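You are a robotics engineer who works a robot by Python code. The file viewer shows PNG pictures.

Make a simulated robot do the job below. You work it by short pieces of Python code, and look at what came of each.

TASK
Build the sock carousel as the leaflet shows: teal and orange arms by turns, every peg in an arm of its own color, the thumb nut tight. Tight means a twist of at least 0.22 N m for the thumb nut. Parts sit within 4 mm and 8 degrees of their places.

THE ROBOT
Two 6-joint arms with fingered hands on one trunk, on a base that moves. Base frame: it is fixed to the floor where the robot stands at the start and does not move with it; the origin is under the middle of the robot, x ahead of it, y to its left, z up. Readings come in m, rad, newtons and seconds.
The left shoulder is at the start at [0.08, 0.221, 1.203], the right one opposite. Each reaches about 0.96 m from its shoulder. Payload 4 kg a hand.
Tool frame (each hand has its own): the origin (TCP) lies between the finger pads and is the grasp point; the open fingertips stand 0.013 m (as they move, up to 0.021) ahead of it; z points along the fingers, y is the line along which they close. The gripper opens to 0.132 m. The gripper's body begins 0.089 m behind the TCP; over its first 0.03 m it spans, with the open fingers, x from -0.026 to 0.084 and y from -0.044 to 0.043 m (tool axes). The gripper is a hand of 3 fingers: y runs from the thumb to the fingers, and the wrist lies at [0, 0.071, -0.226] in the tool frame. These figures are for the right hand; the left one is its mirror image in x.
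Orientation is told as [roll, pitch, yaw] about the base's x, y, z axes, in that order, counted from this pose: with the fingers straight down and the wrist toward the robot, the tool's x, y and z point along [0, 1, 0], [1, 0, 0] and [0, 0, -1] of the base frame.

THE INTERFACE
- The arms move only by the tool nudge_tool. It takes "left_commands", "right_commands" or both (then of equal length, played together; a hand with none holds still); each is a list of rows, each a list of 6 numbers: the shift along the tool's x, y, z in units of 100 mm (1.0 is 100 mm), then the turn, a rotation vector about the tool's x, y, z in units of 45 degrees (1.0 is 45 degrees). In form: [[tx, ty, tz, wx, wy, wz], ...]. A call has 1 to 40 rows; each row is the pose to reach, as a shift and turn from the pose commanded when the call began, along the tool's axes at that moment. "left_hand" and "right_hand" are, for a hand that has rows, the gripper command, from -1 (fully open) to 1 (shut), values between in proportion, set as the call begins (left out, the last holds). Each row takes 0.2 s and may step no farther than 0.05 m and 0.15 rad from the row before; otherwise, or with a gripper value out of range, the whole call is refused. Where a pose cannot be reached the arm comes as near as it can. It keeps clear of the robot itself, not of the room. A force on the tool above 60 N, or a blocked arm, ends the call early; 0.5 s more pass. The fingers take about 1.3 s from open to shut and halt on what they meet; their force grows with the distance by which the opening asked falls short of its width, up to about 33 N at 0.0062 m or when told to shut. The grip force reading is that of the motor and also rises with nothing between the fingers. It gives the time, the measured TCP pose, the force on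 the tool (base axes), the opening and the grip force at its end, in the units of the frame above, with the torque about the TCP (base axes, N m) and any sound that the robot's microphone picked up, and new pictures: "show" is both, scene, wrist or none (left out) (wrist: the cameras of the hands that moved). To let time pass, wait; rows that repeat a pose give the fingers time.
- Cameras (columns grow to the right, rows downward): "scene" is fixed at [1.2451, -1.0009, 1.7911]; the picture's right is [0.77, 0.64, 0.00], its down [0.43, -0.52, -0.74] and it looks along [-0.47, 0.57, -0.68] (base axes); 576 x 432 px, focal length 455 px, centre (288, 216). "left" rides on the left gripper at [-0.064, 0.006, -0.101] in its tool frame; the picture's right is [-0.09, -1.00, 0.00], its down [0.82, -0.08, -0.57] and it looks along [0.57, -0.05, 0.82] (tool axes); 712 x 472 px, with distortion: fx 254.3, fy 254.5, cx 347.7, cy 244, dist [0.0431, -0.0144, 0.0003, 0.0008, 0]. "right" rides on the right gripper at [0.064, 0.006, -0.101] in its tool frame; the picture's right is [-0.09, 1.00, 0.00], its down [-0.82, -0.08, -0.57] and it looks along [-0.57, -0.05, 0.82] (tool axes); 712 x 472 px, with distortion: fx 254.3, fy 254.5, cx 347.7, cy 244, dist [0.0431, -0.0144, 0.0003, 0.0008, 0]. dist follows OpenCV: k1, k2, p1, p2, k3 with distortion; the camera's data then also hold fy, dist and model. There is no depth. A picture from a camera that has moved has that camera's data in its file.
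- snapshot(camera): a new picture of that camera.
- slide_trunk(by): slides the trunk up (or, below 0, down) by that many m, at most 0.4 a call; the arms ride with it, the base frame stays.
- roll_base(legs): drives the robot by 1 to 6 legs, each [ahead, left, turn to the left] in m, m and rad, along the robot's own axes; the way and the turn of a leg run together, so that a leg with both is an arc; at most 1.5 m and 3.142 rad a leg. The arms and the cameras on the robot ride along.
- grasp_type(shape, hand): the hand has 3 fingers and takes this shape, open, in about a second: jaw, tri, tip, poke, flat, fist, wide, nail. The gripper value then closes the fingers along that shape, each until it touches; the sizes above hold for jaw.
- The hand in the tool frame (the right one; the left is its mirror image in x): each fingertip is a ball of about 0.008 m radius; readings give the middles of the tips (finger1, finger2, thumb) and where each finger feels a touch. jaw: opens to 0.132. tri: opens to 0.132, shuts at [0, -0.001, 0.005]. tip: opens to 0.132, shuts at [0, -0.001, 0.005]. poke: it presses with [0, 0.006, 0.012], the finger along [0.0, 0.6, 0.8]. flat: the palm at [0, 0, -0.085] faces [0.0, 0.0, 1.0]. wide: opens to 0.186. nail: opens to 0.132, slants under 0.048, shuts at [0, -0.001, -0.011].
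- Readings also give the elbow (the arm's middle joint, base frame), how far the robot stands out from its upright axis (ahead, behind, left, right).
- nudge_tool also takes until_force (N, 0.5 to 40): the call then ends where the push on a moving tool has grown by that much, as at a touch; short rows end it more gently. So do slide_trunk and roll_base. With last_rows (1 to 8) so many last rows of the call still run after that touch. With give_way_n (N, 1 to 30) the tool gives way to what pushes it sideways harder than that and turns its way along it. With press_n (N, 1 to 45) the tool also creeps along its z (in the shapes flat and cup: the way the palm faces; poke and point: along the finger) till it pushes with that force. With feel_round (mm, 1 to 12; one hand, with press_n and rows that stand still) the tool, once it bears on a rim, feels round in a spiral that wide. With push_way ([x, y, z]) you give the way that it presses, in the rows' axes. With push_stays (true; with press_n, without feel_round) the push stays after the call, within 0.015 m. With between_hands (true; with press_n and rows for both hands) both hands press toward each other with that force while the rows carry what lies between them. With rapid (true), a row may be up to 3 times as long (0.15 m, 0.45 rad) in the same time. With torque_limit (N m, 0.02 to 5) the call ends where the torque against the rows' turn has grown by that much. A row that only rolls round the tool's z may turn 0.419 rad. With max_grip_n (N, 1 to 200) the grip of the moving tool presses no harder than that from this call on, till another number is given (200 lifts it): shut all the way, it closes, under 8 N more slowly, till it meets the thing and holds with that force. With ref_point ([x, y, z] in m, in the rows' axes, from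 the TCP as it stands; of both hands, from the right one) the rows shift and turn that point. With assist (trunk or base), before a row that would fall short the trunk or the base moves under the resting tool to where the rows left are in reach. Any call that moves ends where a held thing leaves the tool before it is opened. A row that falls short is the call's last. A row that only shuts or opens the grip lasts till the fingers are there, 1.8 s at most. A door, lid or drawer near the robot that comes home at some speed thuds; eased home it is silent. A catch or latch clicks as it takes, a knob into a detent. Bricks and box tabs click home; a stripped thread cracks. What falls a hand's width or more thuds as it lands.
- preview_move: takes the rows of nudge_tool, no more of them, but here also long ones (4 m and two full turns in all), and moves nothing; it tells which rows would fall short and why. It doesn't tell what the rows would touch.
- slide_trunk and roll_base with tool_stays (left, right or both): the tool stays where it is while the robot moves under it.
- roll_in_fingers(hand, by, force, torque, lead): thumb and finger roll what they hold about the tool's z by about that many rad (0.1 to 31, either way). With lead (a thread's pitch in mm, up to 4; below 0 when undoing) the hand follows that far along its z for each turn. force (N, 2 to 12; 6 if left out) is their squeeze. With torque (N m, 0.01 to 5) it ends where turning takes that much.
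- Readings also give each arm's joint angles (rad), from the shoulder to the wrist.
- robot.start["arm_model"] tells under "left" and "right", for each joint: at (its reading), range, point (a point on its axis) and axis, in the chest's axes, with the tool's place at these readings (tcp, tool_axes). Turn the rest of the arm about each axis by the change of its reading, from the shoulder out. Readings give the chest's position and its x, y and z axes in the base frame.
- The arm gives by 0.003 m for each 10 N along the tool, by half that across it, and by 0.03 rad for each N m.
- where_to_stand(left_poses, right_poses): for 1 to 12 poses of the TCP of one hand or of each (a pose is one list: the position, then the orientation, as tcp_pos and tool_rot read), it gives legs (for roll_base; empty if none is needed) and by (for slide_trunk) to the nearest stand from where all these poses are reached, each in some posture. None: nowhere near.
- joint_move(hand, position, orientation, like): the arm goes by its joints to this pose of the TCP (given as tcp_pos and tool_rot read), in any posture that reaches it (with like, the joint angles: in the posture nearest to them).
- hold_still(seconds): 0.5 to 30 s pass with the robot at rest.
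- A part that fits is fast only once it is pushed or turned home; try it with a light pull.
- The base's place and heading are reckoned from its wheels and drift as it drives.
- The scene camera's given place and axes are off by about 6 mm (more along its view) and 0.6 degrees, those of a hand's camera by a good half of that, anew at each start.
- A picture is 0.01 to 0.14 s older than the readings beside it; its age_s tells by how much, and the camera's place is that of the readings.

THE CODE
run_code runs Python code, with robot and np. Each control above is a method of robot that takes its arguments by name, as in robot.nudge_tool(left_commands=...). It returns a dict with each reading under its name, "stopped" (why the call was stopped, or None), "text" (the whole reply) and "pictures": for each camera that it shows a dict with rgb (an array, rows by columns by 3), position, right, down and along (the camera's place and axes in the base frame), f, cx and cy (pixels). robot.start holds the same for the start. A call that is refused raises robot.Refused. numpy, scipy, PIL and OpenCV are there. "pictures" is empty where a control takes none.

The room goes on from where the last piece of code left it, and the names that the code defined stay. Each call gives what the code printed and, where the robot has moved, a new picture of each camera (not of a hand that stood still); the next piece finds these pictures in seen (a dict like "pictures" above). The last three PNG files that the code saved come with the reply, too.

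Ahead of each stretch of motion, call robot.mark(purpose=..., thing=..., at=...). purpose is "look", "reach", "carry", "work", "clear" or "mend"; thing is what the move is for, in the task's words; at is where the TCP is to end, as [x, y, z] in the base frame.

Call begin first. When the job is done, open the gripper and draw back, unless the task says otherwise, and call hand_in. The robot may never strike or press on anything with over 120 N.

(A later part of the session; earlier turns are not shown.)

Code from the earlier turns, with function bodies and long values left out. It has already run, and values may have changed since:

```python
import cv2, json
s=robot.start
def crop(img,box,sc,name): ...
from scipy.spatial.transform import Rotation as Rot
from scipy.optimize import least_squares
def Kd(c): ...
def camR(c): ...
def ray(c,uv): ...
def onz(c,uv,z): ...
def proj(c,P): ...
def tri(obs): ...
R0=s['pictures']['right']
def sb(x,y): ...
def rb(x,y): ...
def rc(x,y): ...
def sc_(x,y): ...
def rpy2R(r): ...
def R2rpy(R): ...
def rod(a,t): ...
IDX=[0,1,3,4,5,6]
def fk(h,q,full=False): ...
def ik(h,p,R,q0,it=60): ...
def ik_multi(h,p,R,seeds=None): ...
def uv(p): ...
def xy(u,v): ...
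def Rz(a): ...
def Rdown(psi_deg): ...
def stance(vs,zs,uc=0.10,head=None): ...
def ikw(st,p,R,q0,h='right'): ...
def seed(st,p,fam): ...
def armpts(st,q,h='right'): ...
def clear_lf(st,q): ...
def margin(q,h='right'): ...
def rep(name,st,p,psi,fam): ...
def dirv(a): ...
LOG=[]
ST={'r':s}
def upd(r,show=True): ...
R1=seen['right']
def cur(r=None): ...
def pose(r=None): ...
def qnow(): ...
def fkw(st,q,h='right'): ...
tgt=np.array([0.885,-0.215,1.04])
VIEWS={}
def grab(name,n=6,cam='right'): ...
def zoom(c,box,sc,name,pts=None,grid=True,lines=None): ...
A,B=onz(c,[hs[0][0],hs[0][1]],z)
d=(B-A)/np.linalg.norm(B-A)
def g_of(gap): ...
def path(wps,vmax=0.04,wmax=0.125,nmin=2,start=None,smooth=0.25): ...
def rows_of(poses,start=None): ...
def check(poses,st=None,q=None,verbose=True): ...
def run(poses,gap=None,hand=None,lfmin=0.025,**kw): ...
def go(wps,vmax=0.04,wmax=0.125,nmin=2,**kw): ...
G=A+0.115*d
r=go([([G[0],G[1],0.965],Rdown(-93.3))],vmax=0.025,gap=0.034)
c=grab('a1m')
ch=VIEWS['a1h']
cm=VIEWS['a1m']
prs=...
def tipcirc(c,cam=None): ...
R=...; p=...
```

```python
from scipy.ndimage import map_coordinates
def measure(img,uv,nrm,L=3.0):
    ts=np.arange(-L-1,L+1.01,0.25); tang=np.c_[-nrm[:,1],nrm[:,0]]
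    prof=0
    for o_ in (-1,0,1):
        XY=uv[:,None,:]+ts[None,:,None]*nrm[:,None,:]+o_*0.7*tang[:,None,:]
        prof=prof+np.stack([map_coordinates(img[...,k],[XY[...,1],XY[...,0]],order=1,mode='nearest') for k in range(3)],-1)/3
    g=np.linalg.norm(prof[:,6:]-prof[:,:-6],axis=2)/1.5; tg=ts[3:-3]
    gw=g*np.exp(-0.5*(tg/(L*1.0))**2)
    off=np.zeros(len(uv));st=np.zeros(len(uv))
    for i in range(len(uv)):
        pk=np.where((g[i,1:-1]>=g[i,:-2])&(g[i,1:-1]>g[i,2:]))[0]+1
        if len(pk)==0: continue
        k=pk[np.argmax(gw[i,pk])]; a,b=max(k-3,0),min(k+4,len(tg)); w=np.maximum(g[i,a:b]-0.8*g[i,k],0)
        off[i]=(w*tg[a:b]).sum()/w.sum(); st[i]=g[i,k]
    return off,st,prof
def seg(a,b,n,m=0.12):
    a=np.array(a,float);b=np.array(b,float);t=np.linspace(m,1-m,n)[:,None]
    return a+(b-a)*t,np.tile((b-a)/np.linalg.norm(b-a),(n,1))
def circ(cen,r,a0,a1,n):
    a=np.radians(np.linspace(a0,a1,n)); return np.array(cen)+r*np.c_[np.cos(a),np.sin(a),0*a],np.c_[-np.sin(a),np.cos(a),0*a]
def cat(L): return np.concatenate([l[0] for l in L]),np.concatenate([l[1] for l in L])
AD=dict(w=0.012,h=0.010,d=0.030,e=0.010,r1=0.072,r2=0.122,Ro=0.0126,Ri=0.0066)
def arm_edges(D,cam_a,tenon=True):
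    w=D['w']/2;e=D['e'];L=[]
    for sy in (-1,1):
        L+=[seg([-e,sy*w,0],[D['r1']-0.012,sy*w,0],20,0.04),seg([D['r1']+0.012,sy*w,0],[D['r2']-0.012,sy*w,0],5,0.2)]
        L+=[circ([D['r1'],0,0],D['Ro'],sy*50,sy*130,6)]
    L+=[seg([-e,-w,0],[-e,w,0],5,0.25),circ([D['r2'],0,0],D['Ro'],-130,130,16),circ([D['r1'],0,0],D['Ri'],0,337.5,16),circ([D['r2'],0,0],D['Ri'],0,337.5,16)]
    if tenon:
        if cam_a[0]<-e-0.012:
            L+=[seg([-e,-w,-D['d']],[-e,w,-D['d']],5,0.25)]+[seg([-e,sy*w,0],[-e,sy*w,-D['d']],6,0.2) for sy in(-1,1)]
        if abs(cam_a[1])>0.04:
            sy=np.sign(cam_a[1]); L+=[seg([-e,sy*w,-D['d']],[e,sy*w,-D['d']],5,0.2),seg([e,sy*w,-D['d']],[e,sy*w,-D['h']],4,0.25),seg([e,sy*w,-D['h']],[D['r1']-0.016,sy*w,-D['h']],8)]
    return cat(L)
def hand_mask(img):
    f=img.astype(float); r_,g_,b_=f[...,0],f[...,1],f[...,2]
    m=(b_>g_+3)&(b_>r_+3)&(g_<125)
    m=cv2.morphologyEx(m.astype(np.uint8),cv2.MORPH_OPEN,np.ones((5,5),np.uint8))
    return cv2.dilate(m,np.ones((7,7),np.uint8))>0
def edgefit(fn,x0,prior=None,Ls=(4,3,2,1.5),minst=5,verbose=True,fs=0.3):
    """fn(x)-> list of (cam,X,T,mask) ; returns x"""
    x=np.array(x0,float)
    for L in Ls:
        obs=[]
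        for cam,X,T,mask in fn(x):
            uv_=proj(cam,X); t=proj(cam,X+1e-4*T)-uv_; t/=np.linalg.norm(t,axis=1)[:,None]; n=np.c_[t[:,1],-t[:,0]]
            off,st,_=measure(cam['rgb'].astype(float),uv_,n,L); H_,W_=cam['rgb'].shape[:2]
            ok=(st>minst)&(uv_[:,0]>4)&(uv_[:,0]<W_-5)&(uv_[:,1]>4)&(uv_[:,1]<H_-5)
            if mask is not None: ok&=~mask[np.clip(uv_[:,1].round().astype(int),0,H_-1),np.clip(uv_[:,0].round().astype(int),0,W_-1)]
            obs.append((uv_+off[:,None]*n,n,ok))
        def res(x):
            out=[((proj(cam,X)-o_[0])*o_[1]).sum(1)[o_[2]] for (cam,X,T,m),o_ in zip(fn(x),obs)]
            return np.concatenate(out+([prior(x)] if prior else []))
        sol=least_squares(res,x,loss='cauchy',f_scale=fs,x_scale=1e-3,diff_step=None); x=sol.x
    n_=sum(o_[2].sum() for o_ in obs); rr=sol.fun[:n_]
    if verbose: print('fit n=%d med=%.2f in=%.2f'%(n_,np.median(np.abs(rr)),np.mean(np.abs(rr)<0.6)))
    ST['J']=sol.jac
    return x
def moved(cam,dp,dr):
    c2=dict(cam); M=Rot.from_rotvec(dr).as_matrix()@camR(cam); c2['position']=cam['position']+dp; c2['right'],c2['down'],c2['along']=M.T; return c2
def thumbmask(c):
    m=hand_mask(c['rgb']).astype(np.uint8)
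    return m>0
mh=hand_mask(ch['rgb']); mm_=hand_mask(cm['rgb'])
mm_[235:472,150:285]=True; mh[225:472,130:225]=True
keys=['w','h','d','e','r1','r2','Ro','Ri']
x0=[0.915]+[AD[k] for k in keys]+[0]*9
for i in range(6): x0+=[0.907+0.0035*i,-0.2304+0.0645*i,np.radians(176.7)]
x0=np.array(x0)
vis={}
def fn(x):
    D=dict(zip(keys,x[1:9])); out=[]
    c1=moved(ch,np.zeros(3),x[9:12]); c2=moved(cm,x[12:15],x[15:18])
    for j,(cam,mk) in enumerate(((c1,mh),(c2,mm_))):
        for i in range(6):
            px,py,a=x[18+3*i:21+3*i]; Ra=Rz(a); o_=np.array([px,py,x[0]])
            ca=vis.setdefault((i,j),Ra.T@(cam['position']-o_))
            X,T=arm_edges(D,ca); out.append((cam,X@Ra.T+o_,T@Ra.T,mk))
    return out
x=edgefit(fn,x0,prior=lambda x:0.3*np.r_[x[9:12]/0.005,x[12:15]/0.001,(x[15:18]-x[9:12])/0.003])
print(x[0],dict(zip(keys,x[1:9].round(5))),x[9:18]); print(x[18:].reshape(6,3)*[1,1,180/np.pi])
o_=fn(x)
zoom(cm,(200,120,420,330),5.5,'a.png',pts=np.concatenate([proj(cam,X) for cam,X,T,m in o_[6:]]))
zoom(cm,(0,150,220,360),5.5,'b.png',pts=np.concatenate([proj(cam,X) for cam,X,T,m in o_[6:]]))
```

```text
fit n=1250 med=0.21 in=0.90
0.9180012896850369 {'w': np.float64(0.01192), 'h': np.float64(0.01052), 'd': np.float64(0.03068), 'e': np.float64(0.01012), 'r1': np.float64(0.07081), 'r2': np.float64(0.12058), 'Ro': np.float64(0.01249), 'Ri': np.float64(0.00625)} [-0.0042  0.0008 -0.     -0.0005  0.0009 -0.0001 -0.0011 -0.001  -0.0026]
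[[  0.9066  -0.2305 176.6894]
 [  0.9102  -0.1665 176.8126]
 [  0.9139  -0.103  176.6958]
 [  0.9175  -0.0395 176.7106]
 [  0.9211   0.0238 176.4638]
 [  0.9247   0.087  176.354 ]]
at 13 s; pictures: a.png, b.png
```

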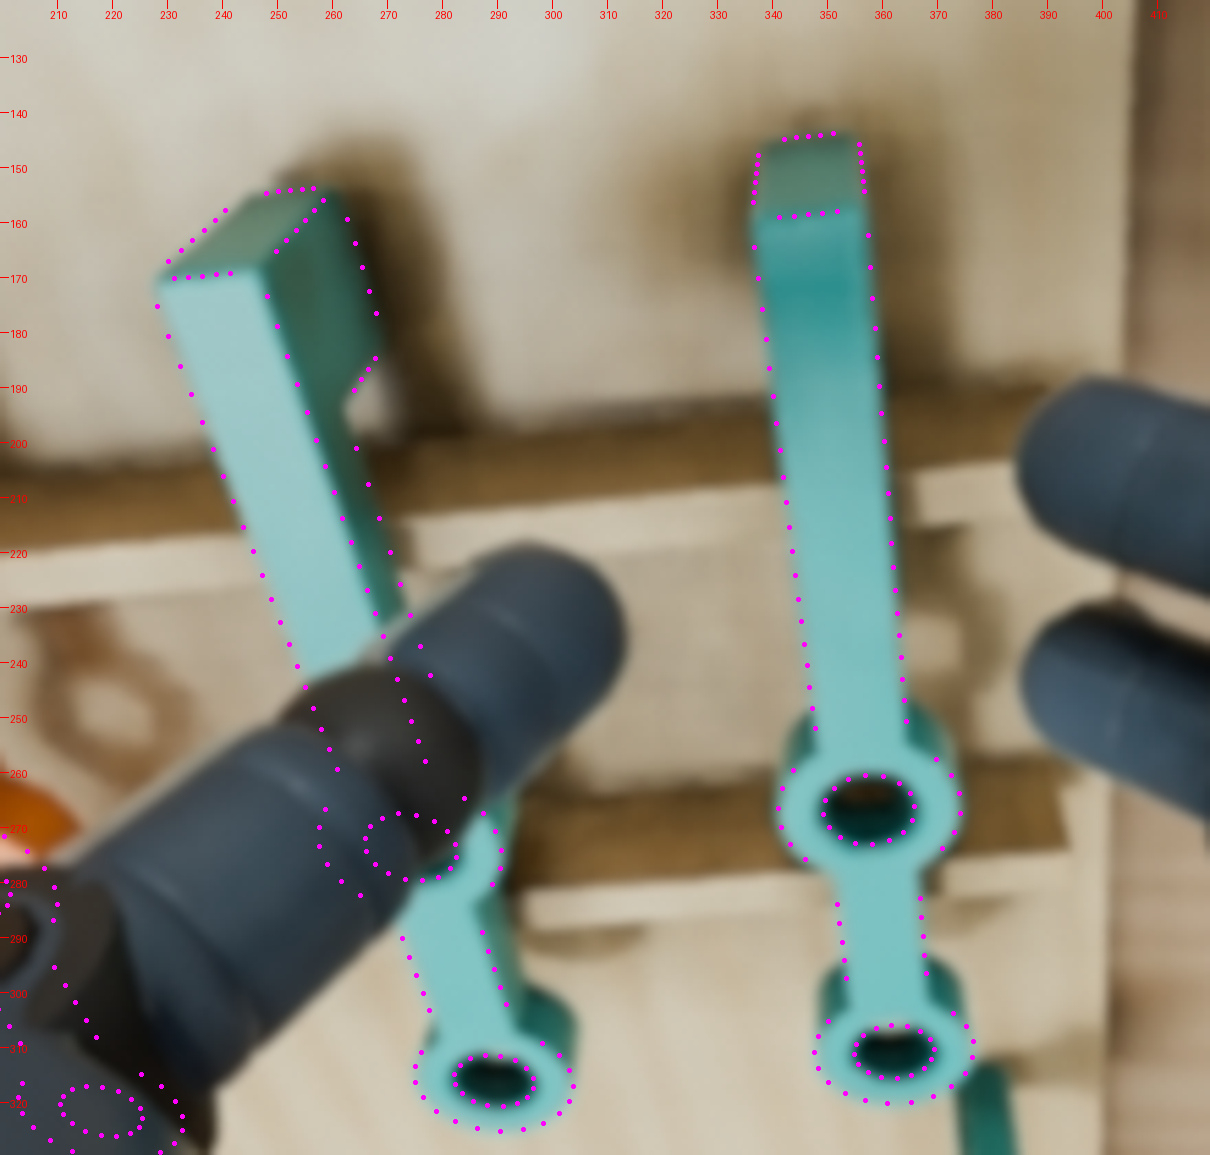

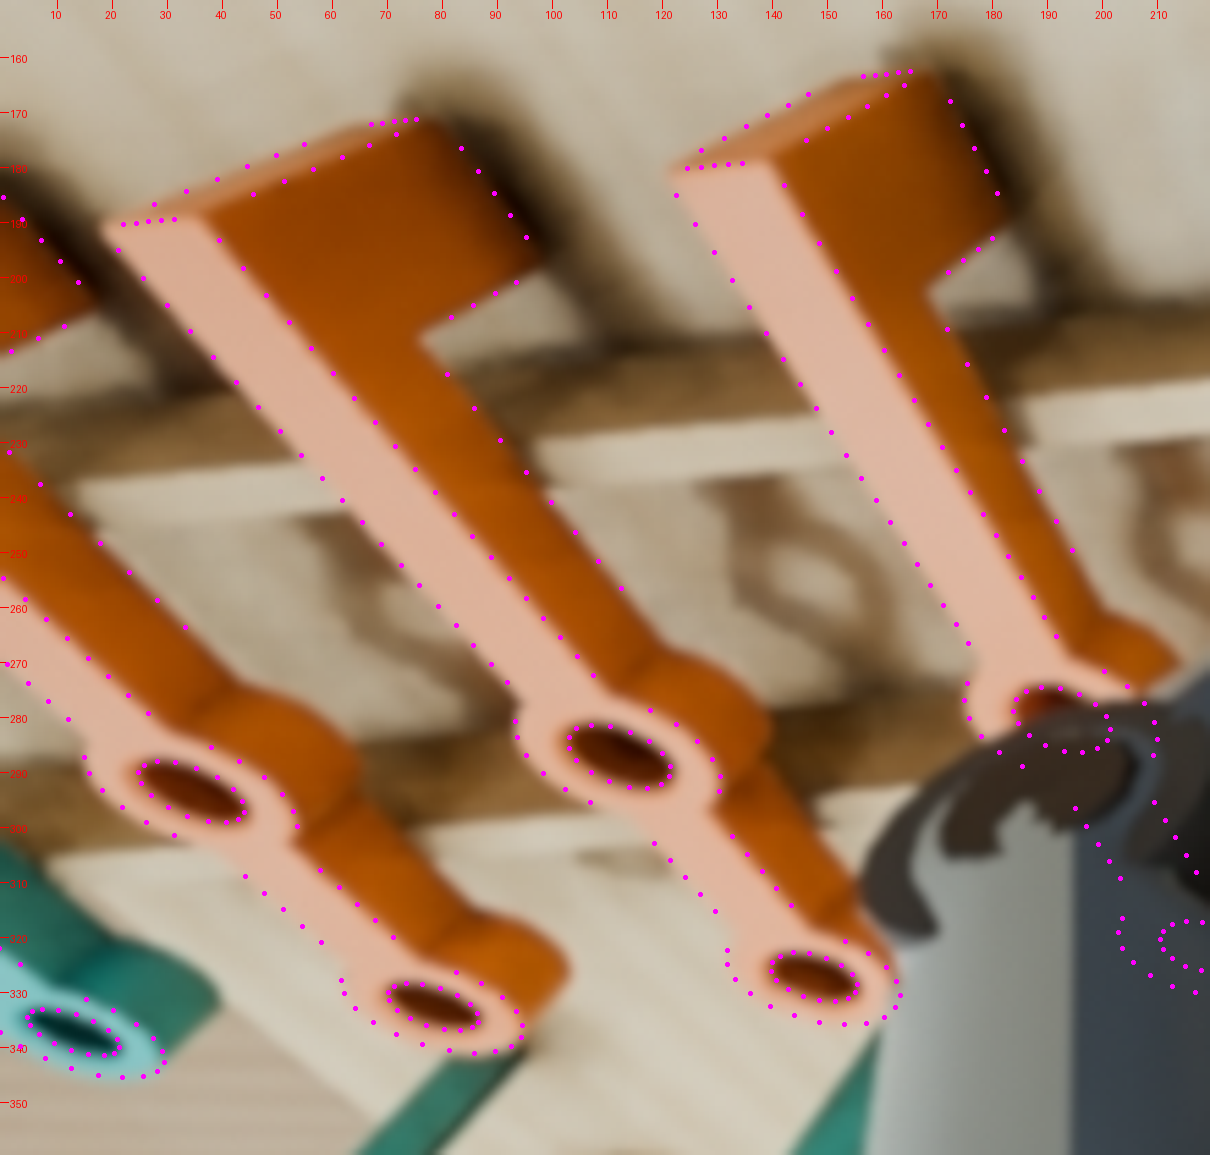

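```python
AD=dict(w=0.0119,h=0.0102,d=0.0304,e=0.010,r1=0.0708,r2=0.1206,Ro=0.0125,Ri=0.00625)
ARMS0=x[18:].reshape(6,3).copy(); ZA=x[0]; cm_adj=moved(cm,x[12:15],x[15:18])
CP0=np.array([0.0642,0.0060,-0.1008]); CR0=Rot.from_rotvec([-0.4625,-0.5062,1.6067]).as_matrix()
def toolcam(c,CP=None,CR=None):
    CP=HE['p'] if CP is None else CP; CR=HE['R'] if CR is None else CR
    c2=dict(c); c2['position']=np.array(CP); c2['right'],c2['down'],c2['along']=CR.T; return c2
HE=dict(p=CP0.copy(),R=CR0.copy())
def ballpts(cam,X,r=0.008,n=40):
    v=X-cam['position']; D=np.linalg.norm(v); v=v/D
    a=np.cross(v,[0,1.,0]); a/=np.linalg.norm(a); b=np.cross(v,a); w=np.linspace(0,2*np.pi,n)
    rr=r*np.sqrt(1-(r/D)**2)
    return X-v*r*r/D+rr*(np.cos(w)[:,None]*a+np.sin(w)[:,None]*b), -np.sin(w)[:,None]*a+np.cos(w)[:,None]*b
tc=toolcam(ch)
L=[proj(tc,ballpts(tc,t)[0]) for t in ch['tips']]
zoom(ch,(160,205,260,295),9,'a.png',lines=L); zoom(ch,(460,160,570,270),9,'b.png',lines=L)
```

```text
at 13 s; pictures: a.png, b.png
```

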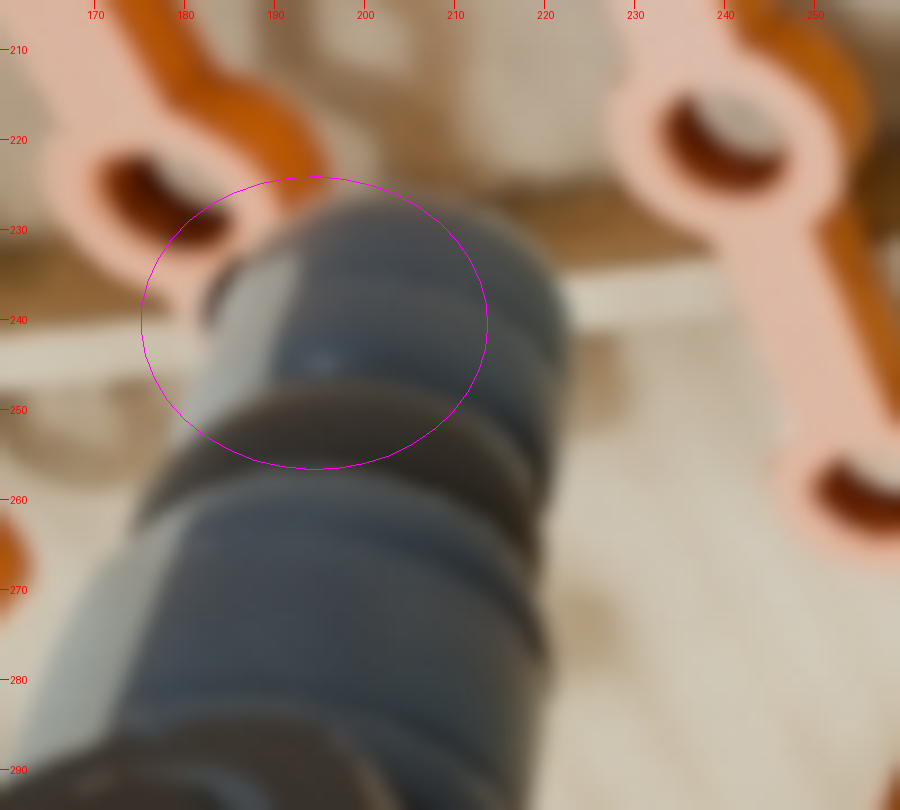

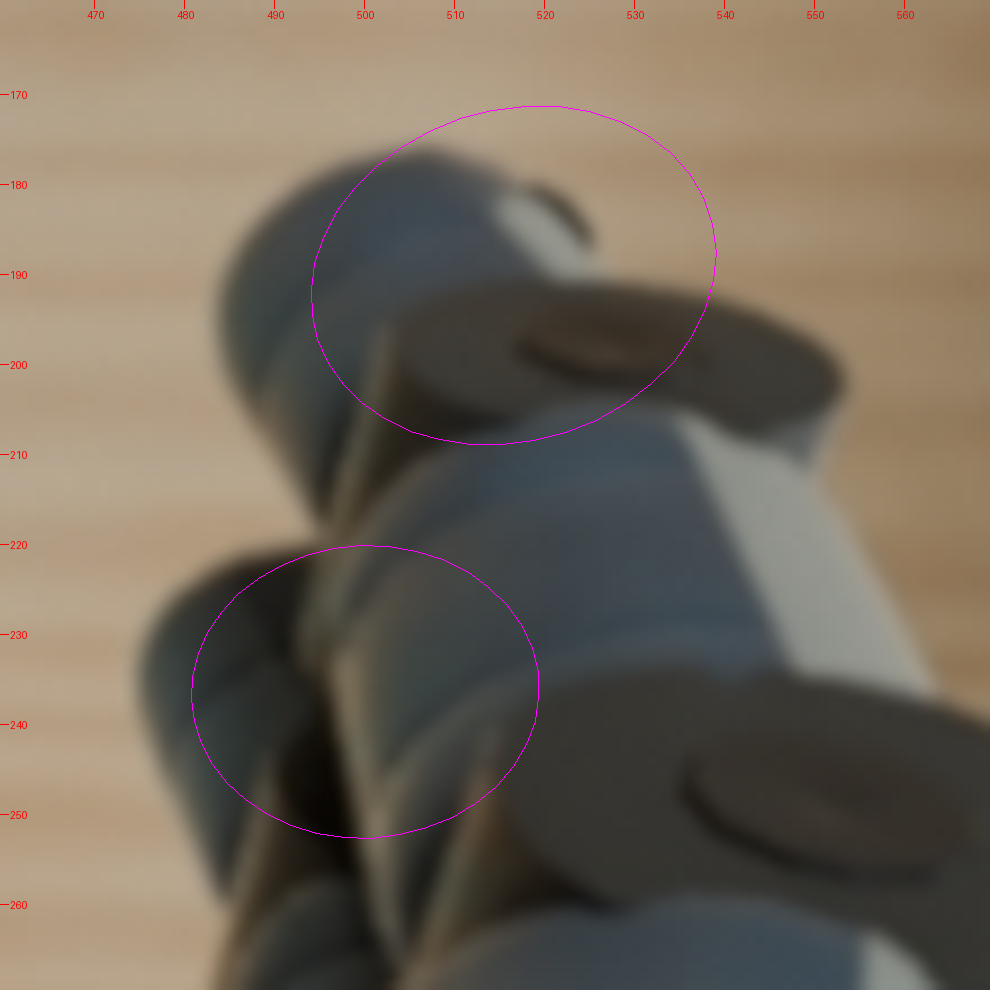

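```python
def arcpts(cam,X,r,a0,a1,n=14):
    # silhouette points of a ball, angles in the picture (0=right, 90=down)
    v=X-cam['position']; D=np.linalg.norm(v); v=v/D; M=camR(cam)
    a=M[:,0]-v*(M[:,0]@v); a/=np.linalg.norm(a); b=np.cross(v,a); w=np.radians(np.linspace(a0,a1,n))
    rr=r*np.sqrt(1-(r/D)**2)
    return X-v*r*r/D+rr*(np.cos(w)[:,None]*a+np.sin(w)[:,None]*b), -np.sin(w)[:,None]*a+np.cos(w)[:,None]*b
def fn_t(x):
    CP=CP0+x[:3]; out=[]
    t1=toolcam(ch,CP,CR0); T=ch['tips']
    out.append((t1,*cat([arcpts(t1,T[0],x[3],170,275),arcpts(t1,T[1],x[3],170,250),arcpts(t1,T[2],x[3],-100,0)]),None))
    t2=toolcam(cm,CP,CR0); T=cm['tips']+np.array([[0,-x[4],0],[0,-x[4],0],[0,x[5],0]])
    out.append((t2,*cat([arcpts(t2,T[0],x[3],115,270),arcpts(t2,T[1],x[3],125,270),arcpts(t2,T[2],x[3],-110,30)]),None))
    return out
xt=edgefit(fn_t,[0.0035,0,-0.007,0.008,0.0,0.0],Ls=(5,4,3,2,2),prior=lambda x:0.3*np.array([x[4]/0.002,x[5]/0.002]))
print(xt)
o_=fn_t(xt)
zoom(ch,(160,160,560,290),3.5,'a.png',pts=proj(o_[0][0],o_[0][1])); zoom(cm,(260,170,450,280),7,'b.png',pts=proj(o_[1][0],o_[1][1]))
```

```text
fit n=78 med=0.23 in=0.65
[ 0.0039 -0.0002 -0.0052  0.0087  0.0001 -0.0008]
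at 13 s; pictures: a.png, b.png
```

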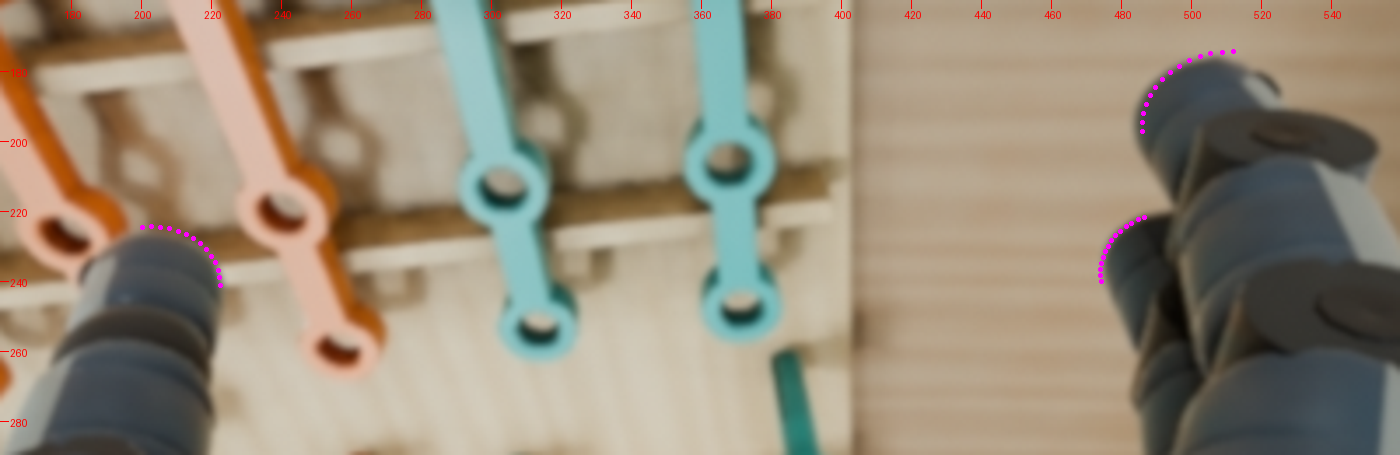

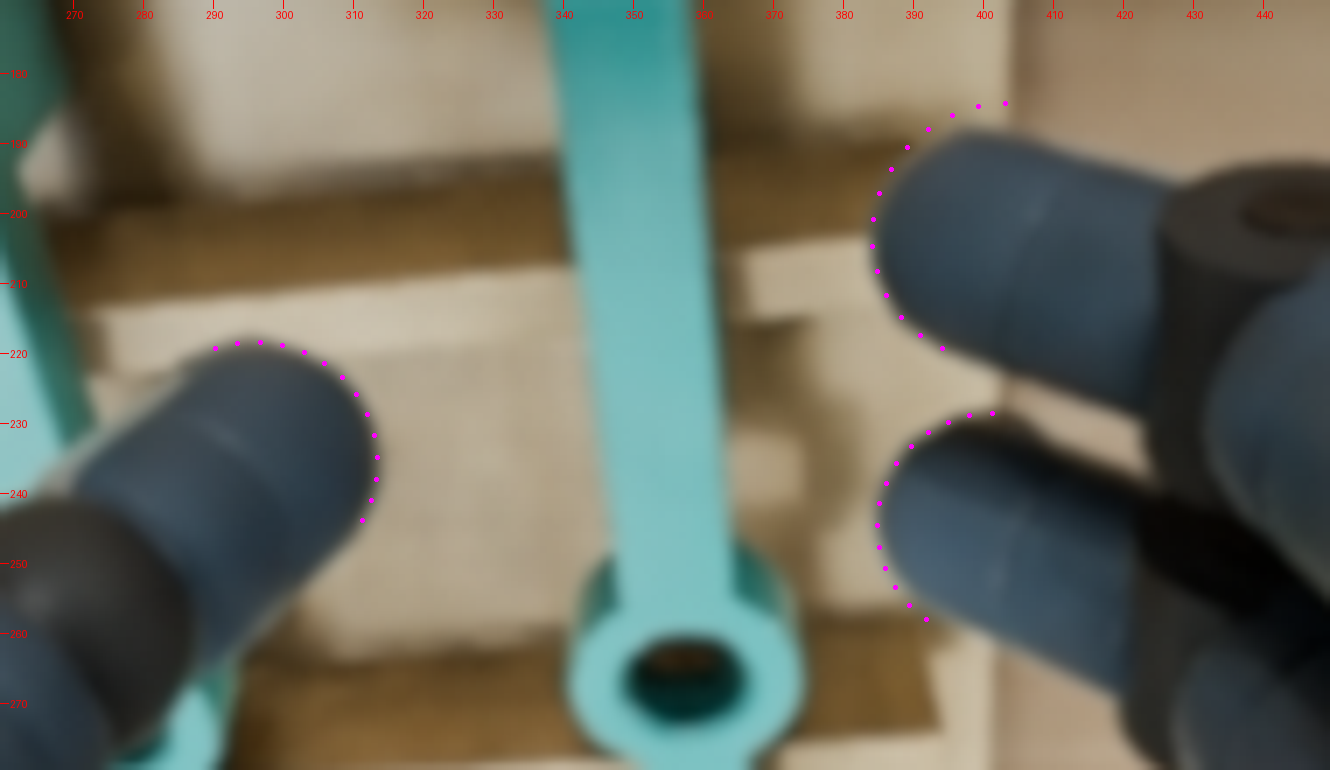

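```python
HE['p']=CP0+np.array([0.0045,-0.0002,-0.006])
def wcam(c):
    p,R=c['tcp']; c2=dict(c); c2['position']=p+R@HE['p']; c2['right'],c2['down'],c2['along']=(R@HE['R']).T; return c2
def armpose(x): return np.array(x[:3]),Rz(x[3])@Rot.from_rotvec([x[4],x[5],0]).as_matrix()
def fit_arm(cam,x0,tilt=0.004,mask=None,Ls=(4,3,2,1.5),tenon=True):
    mask=hand_mask(cam['rgb']) if mask is None else mask
    o_,Ra=armpose(x0); X,T=arm_edges(AD,Ra.T@(cam['position']-o_),tenon)
    def fn(x):
        o_,Ra=armpose(x); return [(cam,X@Ra.T+o_,T@Ra.T,mask)]
    x=edgefit(fn,x0,prior=lambda x:0.3*(x[4:6]-np.array(x0[4:6]))/tilt,Ls=Ls)
    return x,proj(cam,fn(x)[0][1])
w=wcam(cm)
xa,pts=fit_arm(w,[0.9115,-0.2315,0.924,np.radians(176.7),0,0]); print(xa,np.degrees(xa[3]))
o_,Ra=armpose(xa); psi=np.degrees(xa[3])+90-360
Gp=o_+Ra@[0.0168,0,0]
r=go([(Gp+[0,0,0.012],Rdown(psi))],vmax=0.02,gap=0.026)
r=go([(Gp+[0,0,-0.003],Rdown(psi))],vmax=0.002,until_force=2.0)
print(r['text'])
c=grab('a1t')
zoom(c,(260,130,450,400),4.5,'a.png')
```

```text
fit n=132 med=0.15 in=0.93
[ 0.9127 -0.2308  0.9254  3.0847  0.0012  0.0049] 176.74010976733254
check n=3 err=0.0001 margin=0.41 leaflet=0.118 dq=0.04 qend=[ 0.71  0.7   0.9  -2.45  1.53 -1.47]
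t=14.5 stop=None tcp=[0.8944, -0.2312, 0.9389] rot=[0.006, -0.001, -1.626] F=[-0.3, -0.7, -0.3] M=[-0.01, 0.03, 0.0] gap=0.0248 grip=0.2 base=[0.0649, -0.2211, 0.762] chest=[0.0706, -0.2177, 1.4525] q=[0.716, 0.688, 0.0, 0.93, -2.447, 1.539, -1.471]
    right joints allow a turn about the tool's z of : [0.873, -0.698]
check n=11 err=0.0000 margin=0.41 leaflet=0.116 dq=0.01 qend=[ 0.71  0.71  0.85 -2.45  1.49 -1.51]
t=16.9 stop=stopped in row 10 (right hand): the force on the tool changed by as much as was asked; the commanded pose now lies on the row's line, as far along as the tool got tcp=[0.8971, -0.2286, 0.9265] rot=[-0.004, 0.003, -1.627] F=[-0.1, -0.9, 0.4] M=[0.02, 0.02, -0.02] gap=0.0251 grip=0.1 base=[0.0649, -0.2211, 0.762] chest=[0.071, -0.2176, 1.4524] q=[0.716, 0.707, 0.0, 0.86, -2.442, 1.508, -1.497]
    right_touch : [None, [-0.0144, 0.0199, 0.0144], None]
    right joints allow a turn about the tool's z of : [0.873, -0.524]
    stopped in row 10 (right hand) : the force on the tool changed by as much as was asked; the commanded pose now lies on the row's line, as far along as the tool got
clock: 16.9
left_tcp_pos: [-0.0147, 0.6445, 1.0042]
left_tool_rot: [0.375, -0.34, 0.688]
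left_ft_force: [-1.3, -0.7, 0.0]
left_moment: [0.01, -0.02, 0.0]
left_finger_gap: 0.1318
left_gripper_force: 0.1
left_shape: jaw
left_fingertips: [[-0.0123, 0.0742, 0.0046], [0.0125, 0.0736, 0.0056], [0.0002, -0.075, 0.0043]]
left_joint angles: [0.716, 0.606, 0.0, 1.253, -0.501, -1.888, -0.745]
left_elbow: [0.0, 0.2381, 1.1663]
right_tcp_pos: [0.8971, -0.2286, 0.9265]
right_tool_rot: [-0.004, 0.003, -1.627]
right_ft_force: [-0.1, -0.9, 0.4]
right_moment: [0.02, 0.02, -0.02]
right_finger_gap: 0.0251
right_gripper_force: 0.1
right_shape: jaw
right_fingertips: [[0.0118, 0.0208, 0.0046], [-0.0122, 0.0208, 0.0053], [-0.001, -0.0217, 0.004]]
right_touch: [-, [-0.0144, 0.0199, 0.0144], -]
right_joint angles: [0.716, 0.707, 0.0, 0.86, -2.442, 1.508, -1.497]
right_elbow: [0.5518, -0.3168, 1.1894]
right joints allow a turn about the tool's z of: [0.873, -0.524]
trunk travel left (down, up): [-0.705, 0.135]
robot x, y, heading: [0.0649, -0.2211, 0.762]
stands out: [0.662, 0.29, 0.705, 0.69]
chest position: [0.071, -0.2176, 1.4524]
chest axes: [[0.7279, 0.6857, -0.003], [-0.6857, 0.7279, 0.0001], [0.0022, 0.002, 1.0]]
stopped in row 10 (right hand): the force on the tool changed by as much as was asked; the commanded pose now lies on the row's line, as far along as the tool got
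at 17 s; pictures: scene, right, a.png
```

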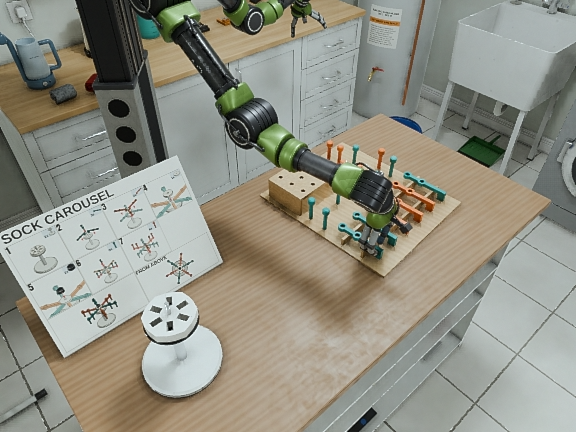

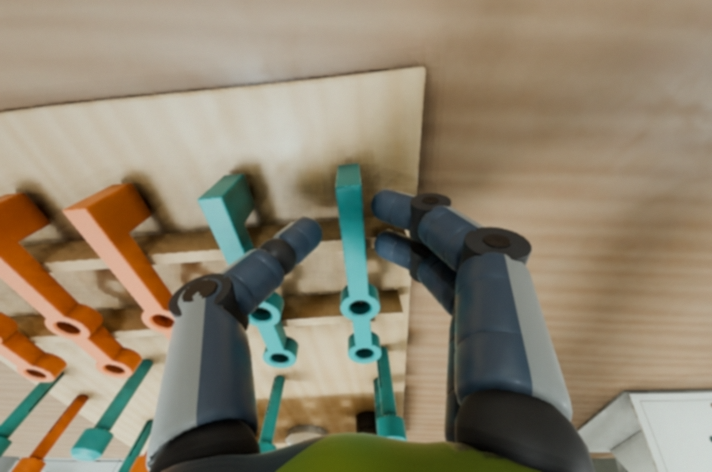

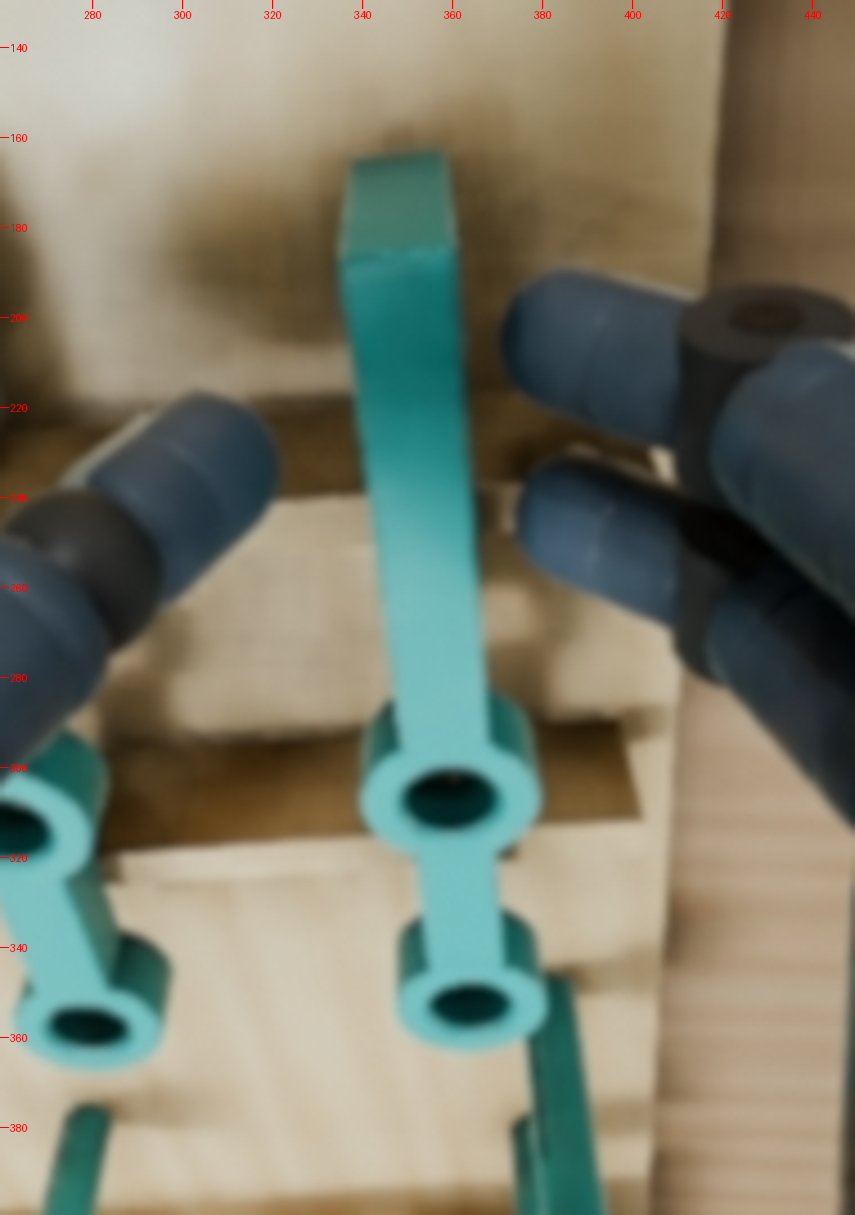

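```python
def compose(cmd,meas,tg):
    dp=meas[1].T@(np.array(tg[0])-meas[0]); dR=meas[1].T@tg[1]; return cmd[0]+cmd[1]@dp, cmd[1]@dR
def campose(c):
    R=camR(c)@CR0.T; return c['position']-R@CP0,R
def avgpose(L):
    return np.mean([l[0] for l in L],0),Rot.from_matrix(np.array([l[1] for l in L])).mean().as_matrix()
c0=(tgt,Rdown(-95)); c1=compose(c0,pose(LOG[2]),([G[0],G[1],0.965],Rdown(-93.3))); c2=compose(c1,pose(LOG[3]),(Gp+[0,0,0.012],Rdown(psi))); c3=compose(c2,pose(LOG[4]),(Gp+[0,0,-0.003],Rdown(psi)))
ct=VIEWS['a1t']
for cc,rr,vv in [(c0,LOG[2],ch),(c1,LOG[3],cm),(c2,LOG[4],None),(c3,LOG[5],ct)]:
    print('cmd',cc[0],R2rpy(cc[1]),'| read',pose(rr)[0],rr['right_tool_rot'],'| cam',*( (campose(vv)[0],R2rpy(campose(vv)[1])) if vv else ()))
# arm in the tool frame in each picture
for vv in (ch,cm,ct):
    w=wcam(vv); xa_,pts=fit_arm(w,xa,tilt=0.006); o_,Ra=armpose(xa_); p,R=vv['tcp']; print(xa_,'in tool',R.T@(o_-p),Rot.from_matrix(R.T@Ra@np.diag([-1,1,-1])).as_rotvec())
zoom(ct,(260,150,450,375),5,'a.png',pts=pts)
```

```text
cmd [ 0.885 -0.215  1.04 ] [ 0.      0.     -1.6581] | read [ 0.8845 -0.2157  1.0403] [0.003, 0.003, -1.657] | cam [ 0.8859 -0.2146  1.0395] [-0.0003  0.0017 -1.6572]
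cmd [ 0.8966 -0.2284  0.9647] [-0.0031 -0.0029 -1.6294] | read [ 0.8974 -0.2284  0.9645] [-0.005, -0.002, -1.635] | cam [ 0.8966 -0.2292  0.9641] [-0.0064 -0.0012 -1.6335]
cmd [ 0.8953 -0.2299  0.9375] [ 0.0019 -0.0009 -1.6221] | read [ 0.8944 -0.2312  0.9389] [0.006, -0.001, -1.626] | cam
cmd [ 0.8967 -0.2285  0.921 ] [-0.0041  0.0001 -1.6238] | read [ 0.8971 -0.2286  0.9265] [-0.004, 0.003, -1.627] | cam [ 0.8971 -0.228   0.9265] [-0.0036  0.0024 -1.6269]
fit n=132 med=0.17 in=0.95
[ 0.9107 -0.2307  0.927   3.085  -0.0039  0.0155] in tool [0.027  0.013  0.1133] [ 0.0012  0.0124 -0.0296]
fit n=132 med=0.16 in=0.93
[ 0.9127 -0.2308  0.9255  3.0847  0.0024  0.0058] in tool [0.0157 0.0013 0.0389] [-0.0004  0.0108 -0.0073]
fit n=132 med=0.19 in=0.95
[ 0.912  -0.2312  0.9248  3.0859  0.0063 -0.0045] in tool [0.015  0.0018 0.0016] [-0.0093 -0.0005 -0.0005]
at 17 s; pictures: a.png
```

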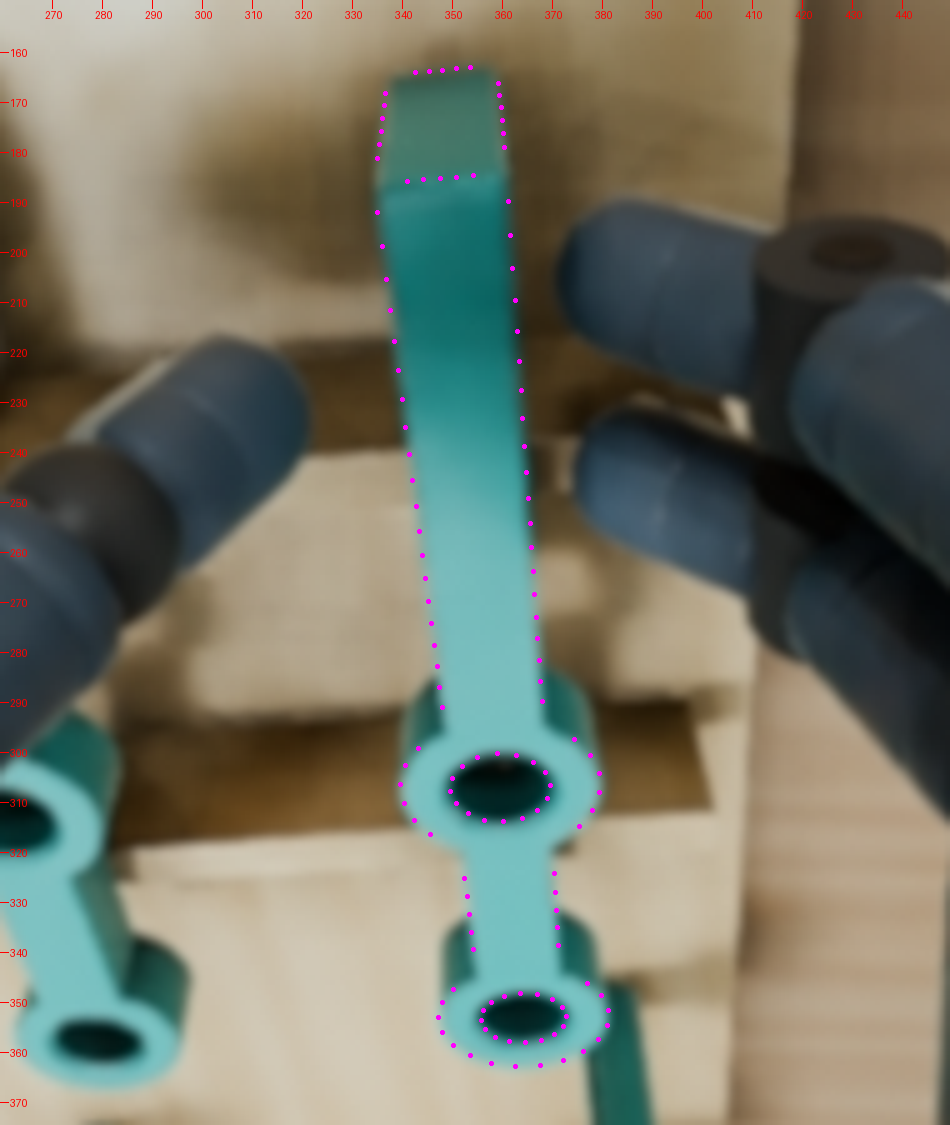

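```python
c3=(c2[0]+(c3[0]-c2[0])*((c2[0][2]-0.9265)/(c2[0][2]-c3[0][2])),c3[1])
PS=[avgpose([cc,pose(rr),campose(vv)]) for cc,rr,vv in [(c0,LOG[2],ch),(c1,LOG[3],cm),(c3,LOG[5],ct)]]
mt=hand_mask(ct['rgb']); mt[235:472,150:290]=True
x0=np.r_[0.924,[AD[k] for k in keys],np.zeros(21),(ARMS0+[0.005,0,0]).ravel()]
vis={}
def fn(x):
    D=dict(zip(keys,x[1:9])); out=[]
    for j,(vv,mk) in enumerate(((ch,mh),(cm,mm_),(ct,mt))):
        d_=x[12+6*j:18+6*j]; p=PS[j][0]+d_[:3]; R=Rot.from_rotvec(d_[3:]).as_matrix()@PS[j][1]
        cam=dict(vv); cam['position']=p+R@HE['p']; cam['right'],cam['down'],cam['along']=(R@Rot.from_rotvec(x[9:12]).as_matrix()@CR0).T
        for i in range(6 if j<2 else 4):
            px,py,a=x[30+3*i:33+3*i]; Ra=Rz(a); o_=np.array([px,py,x[0]])
            ca=vis.setdefault((i,j),Ra.T@(cam['position']-o_))
            X,T=arm_edges(D,ca); out.append((cam,X@Ra.T+o_,T@Ra.T,mk))
    return out
x=edgefit(fn,x0,prior=lambda x:0.15*np.r_[x[9:12]/0.006,x[12:30]/np.tile([.0005]*3+[.002]*3,3)],Ls=(4,2,1.5))
print(x[0],dict(zip(keys,x[1:9].round(5))),'HE rot',x[9:12]); print(x[12:30].reshape(3,6)); print(x[30:].reshape(6,3)*[1,1,180/np.pi])
o_=fn(x); cam=o_[-1][0]; px,py,a=x[30:33]
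print('rail',(onz(cam,[(326,239.3),(326,250.5)],x[0]-x[2])-[px,py,0])@Rz(a))
```

```text
fit n=1619 med=0.21 in=0.89
0.9248750366564906 {'w': np.float64(0.0119), 'h': np.float64(0.01062), 'd': np.float64(0.03073), 'e': np.float64(0.01008), 'r1': np.float64(0.07058), 'r2': np.float64(0.12015), 'Ro': np.float64(0.01246), 'Ri': np.float64(0.00621)} HE rot [-0.0014  0.0013 -0.0005]
[[ 0.0006 -0.0003  0.     -0.0024  0.0011  0.0026]
 [-0.0006  0.0001  0.0001  0.0013  0.0006 -0.0011]
 [-0.      0.0002 -0.0001  0.0005 -0.0022 -0.0008]]
[[  0.9116  -0.2311 176.8451]
 [  0.915   -0.1672 176.988 ]
 [  0.9184  -0.1039 176.9451]
 [  0.9218  -0.0405 176.962 ]
 [  0.9252   0.0228 176.7822]
 [  0.9287   0.0859 176.718 ]]
rail [[ 0.0247 -0.0155  0.9143]
 [ 0.0325 -0.0166  0.9143]]
at 17 s; pictures: none, as the robot has not moved
```

```python
AD=dict(w=0.0119,h=0.0105,d=0.0306,e=0.010,r1=0.0704,r2=0.120,Ro=0.01245,Ri=0.0062)
HE['p']=CP0+np.array([0.0037,-0.0002,-0.0046]); HE['R']=Rot.from_rotvec([-0.001,0.001,-0.0004]).as_matrix()@CR0
ST['cmd']=c3
def cmd(): return ST['cmd']
def run(poses,gap=None,hand=None,lfmin=0.025,chk=True,**kw):
    if chk:
        em,mm,lf,q=check(poses); assert em<0.003 and lf>lfmin,'path not clear'
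    if gap is not None: kw['right_hand']=g_of(gap)
    if hand is not None: kw['right_hand']=hand
    c_=cmd()
    r=upd(robot.nudge_tool(right_commands=rows_of(poses,c_),**kw))
    pm,Rm=pose()
    if 'press_n' in kw or 'give_way_n' in kw:
        ST['cmd']=(pm,poses[-1][1] if not r['stopped'] else Rm)
    elif r['stopped']:
        P=np.array([c_[0]]+[p for p,R in poses]); best=(9,None)
        for i in range(len(poses)):
            dd=P[i+1]-P[i]; t=np.clip((pm-P[i])@dd/max(dd@dd,1e-12),0,1); X=P[i]+t*dd; e=np.linalg.norm(X-pm)
            if e<best[0]: best=(e,(X,poses[i][1]))
        ST['cmd']=best[1]
    else: ST['cmd']=(np.array(poses[-1][0]),poses[-1][1])
    print('   read-cmd mm',((pm-cmd()[0])*1e3).round(1),'mrad',(Rot.from_matrix(Rm@cmd()[1].T).as_rotvec()*1e3).round(0))
    return r
def go(wps,vmax=0.04,wmax=0.125,nmin=2,**kw): return run(path(wps,vmax,wmax,nmin,start=cmd()),**kw)
_grab=grab
def grab(name,n=6):
    c=_grab(name,n); c['read']=c['tcp']; c['cmd']=cmd(); c['avg']=avgpose([c['read'],campose(c),cmd()]); c['tcp']=(cmd()[0],c['avg'][1]); return c
ct['tcp']=(c3[0],PS[2][1])
xa,pts=fit_arm(wcam(ct),xa,tilt=0.002); o_,Ra=armpose(xa); print(xa)
psi=np.degrees(xa[3])-270
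Gp=o_+Ra@[0.0065,0,0]; Gp[2]=c3[0][2]-0.0025; Rg=Rdown(psi); Gp=Gp+Rg@[0,0.0005,0]
print(Gp-c3[0],psi)
r=go([(Gp+[0,0,0.003],Rg),(Gp,Rg)],vmax=0.008)
r=run([cmd()],hand=1.0,max_grip_n=20,chk=False); print(r['right_fingertips'])
c=grab('a1g'); xg,pts=fit_arm(wcam(c),xa,tilt=0.03); o_,Ra=armpose(xg); p,R=c['tcp']; print(xg,'in tool',R.T@(o_-p),Rot.from_matrix(R.T@Ra@np.diag([-1,1,-1])).as_rotvec())
zoom(c,(260,150,450,375),5,'a.png',pts=pts)
```

```text
fit n=132 med=0.20 in=0.95
[ 0.9105 -0.2316  0.9238  3.0871  0.0058 -0.0037]
[ 0.0077 -0.0028 -0.0025] -93.11933733296175
check n=3 err=0.0001 margin=0.42 leaflet=0.121 dq=0.04 qend=[ 0.72  0.74  0.79 -2.44  1.48 -1.53]
t=18.1 stop=None tcp=[0.9036, -0.2307, 0.9245] rot=[0.001, -0.004, -1.626] F=[-0.7, 0.6, 0.2] M=[-0.04, -0.01, -0.03] gap=0.0249 grip=0.0 base=[0.0649, -0.2211, 0.762] chest=[0.0707, -0.2176, 1.4524] q=[0.716, 0.74, 0.0, 0.796, -2.447, 1.48, -1.522]
    right joints allow a turn about the tool's z of : [1.047, -0.349]
   read-cmd mm [-0.4  1.1  0.5] mrad [-4. -1. -1.]
t=20.0 stop=None tcp=[0.9045, -0.2311, 0.9228] rot=[0.002, -0.005, -1.627] F=[-0.6, 0.7, 0.0] M=[0.01, -0.01, 0.04] gap=0.0085 grip=20.2 base=[0.0649, -0.2211, 0.762] chest=[0.0709, -0.2177, 1.4524] q=[0.717, 0.737, 0.0, 0.803, -2.445, 1.484, -1.522]
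    left_mean force : [0.01, 0.02, 0.11]
    right_mean force : [0.0, 0.11, 0.1]
    right_touch : [[0.011, 0.0058, 0.0048], [-0.0122, 0.0074, 0.0049], [0.0004, -0.0053, 0.0044]]
    right joints allow a turn about the tool's z of : [1.047, -0.349]
   read-cmd mm [ 0.5  0.7 -1.2] mrad [-5. -2. -2.]
[[0.0121, 0.0122, 0.005], [-0.0115, 0.0117, 0.0047], [-0.0004, -0.0109, 0.0021]]
fit n=117 med=0.20 in=0.90
[ 0.9105 -0.2327  0.9256  3.1177 -0.0917  0.0111] in tool [ 0.0066  0.0005 -0.0016] [ 0.094   0.0086 -0.0316]
at 20 s; pictures: scene, right, a.png
```

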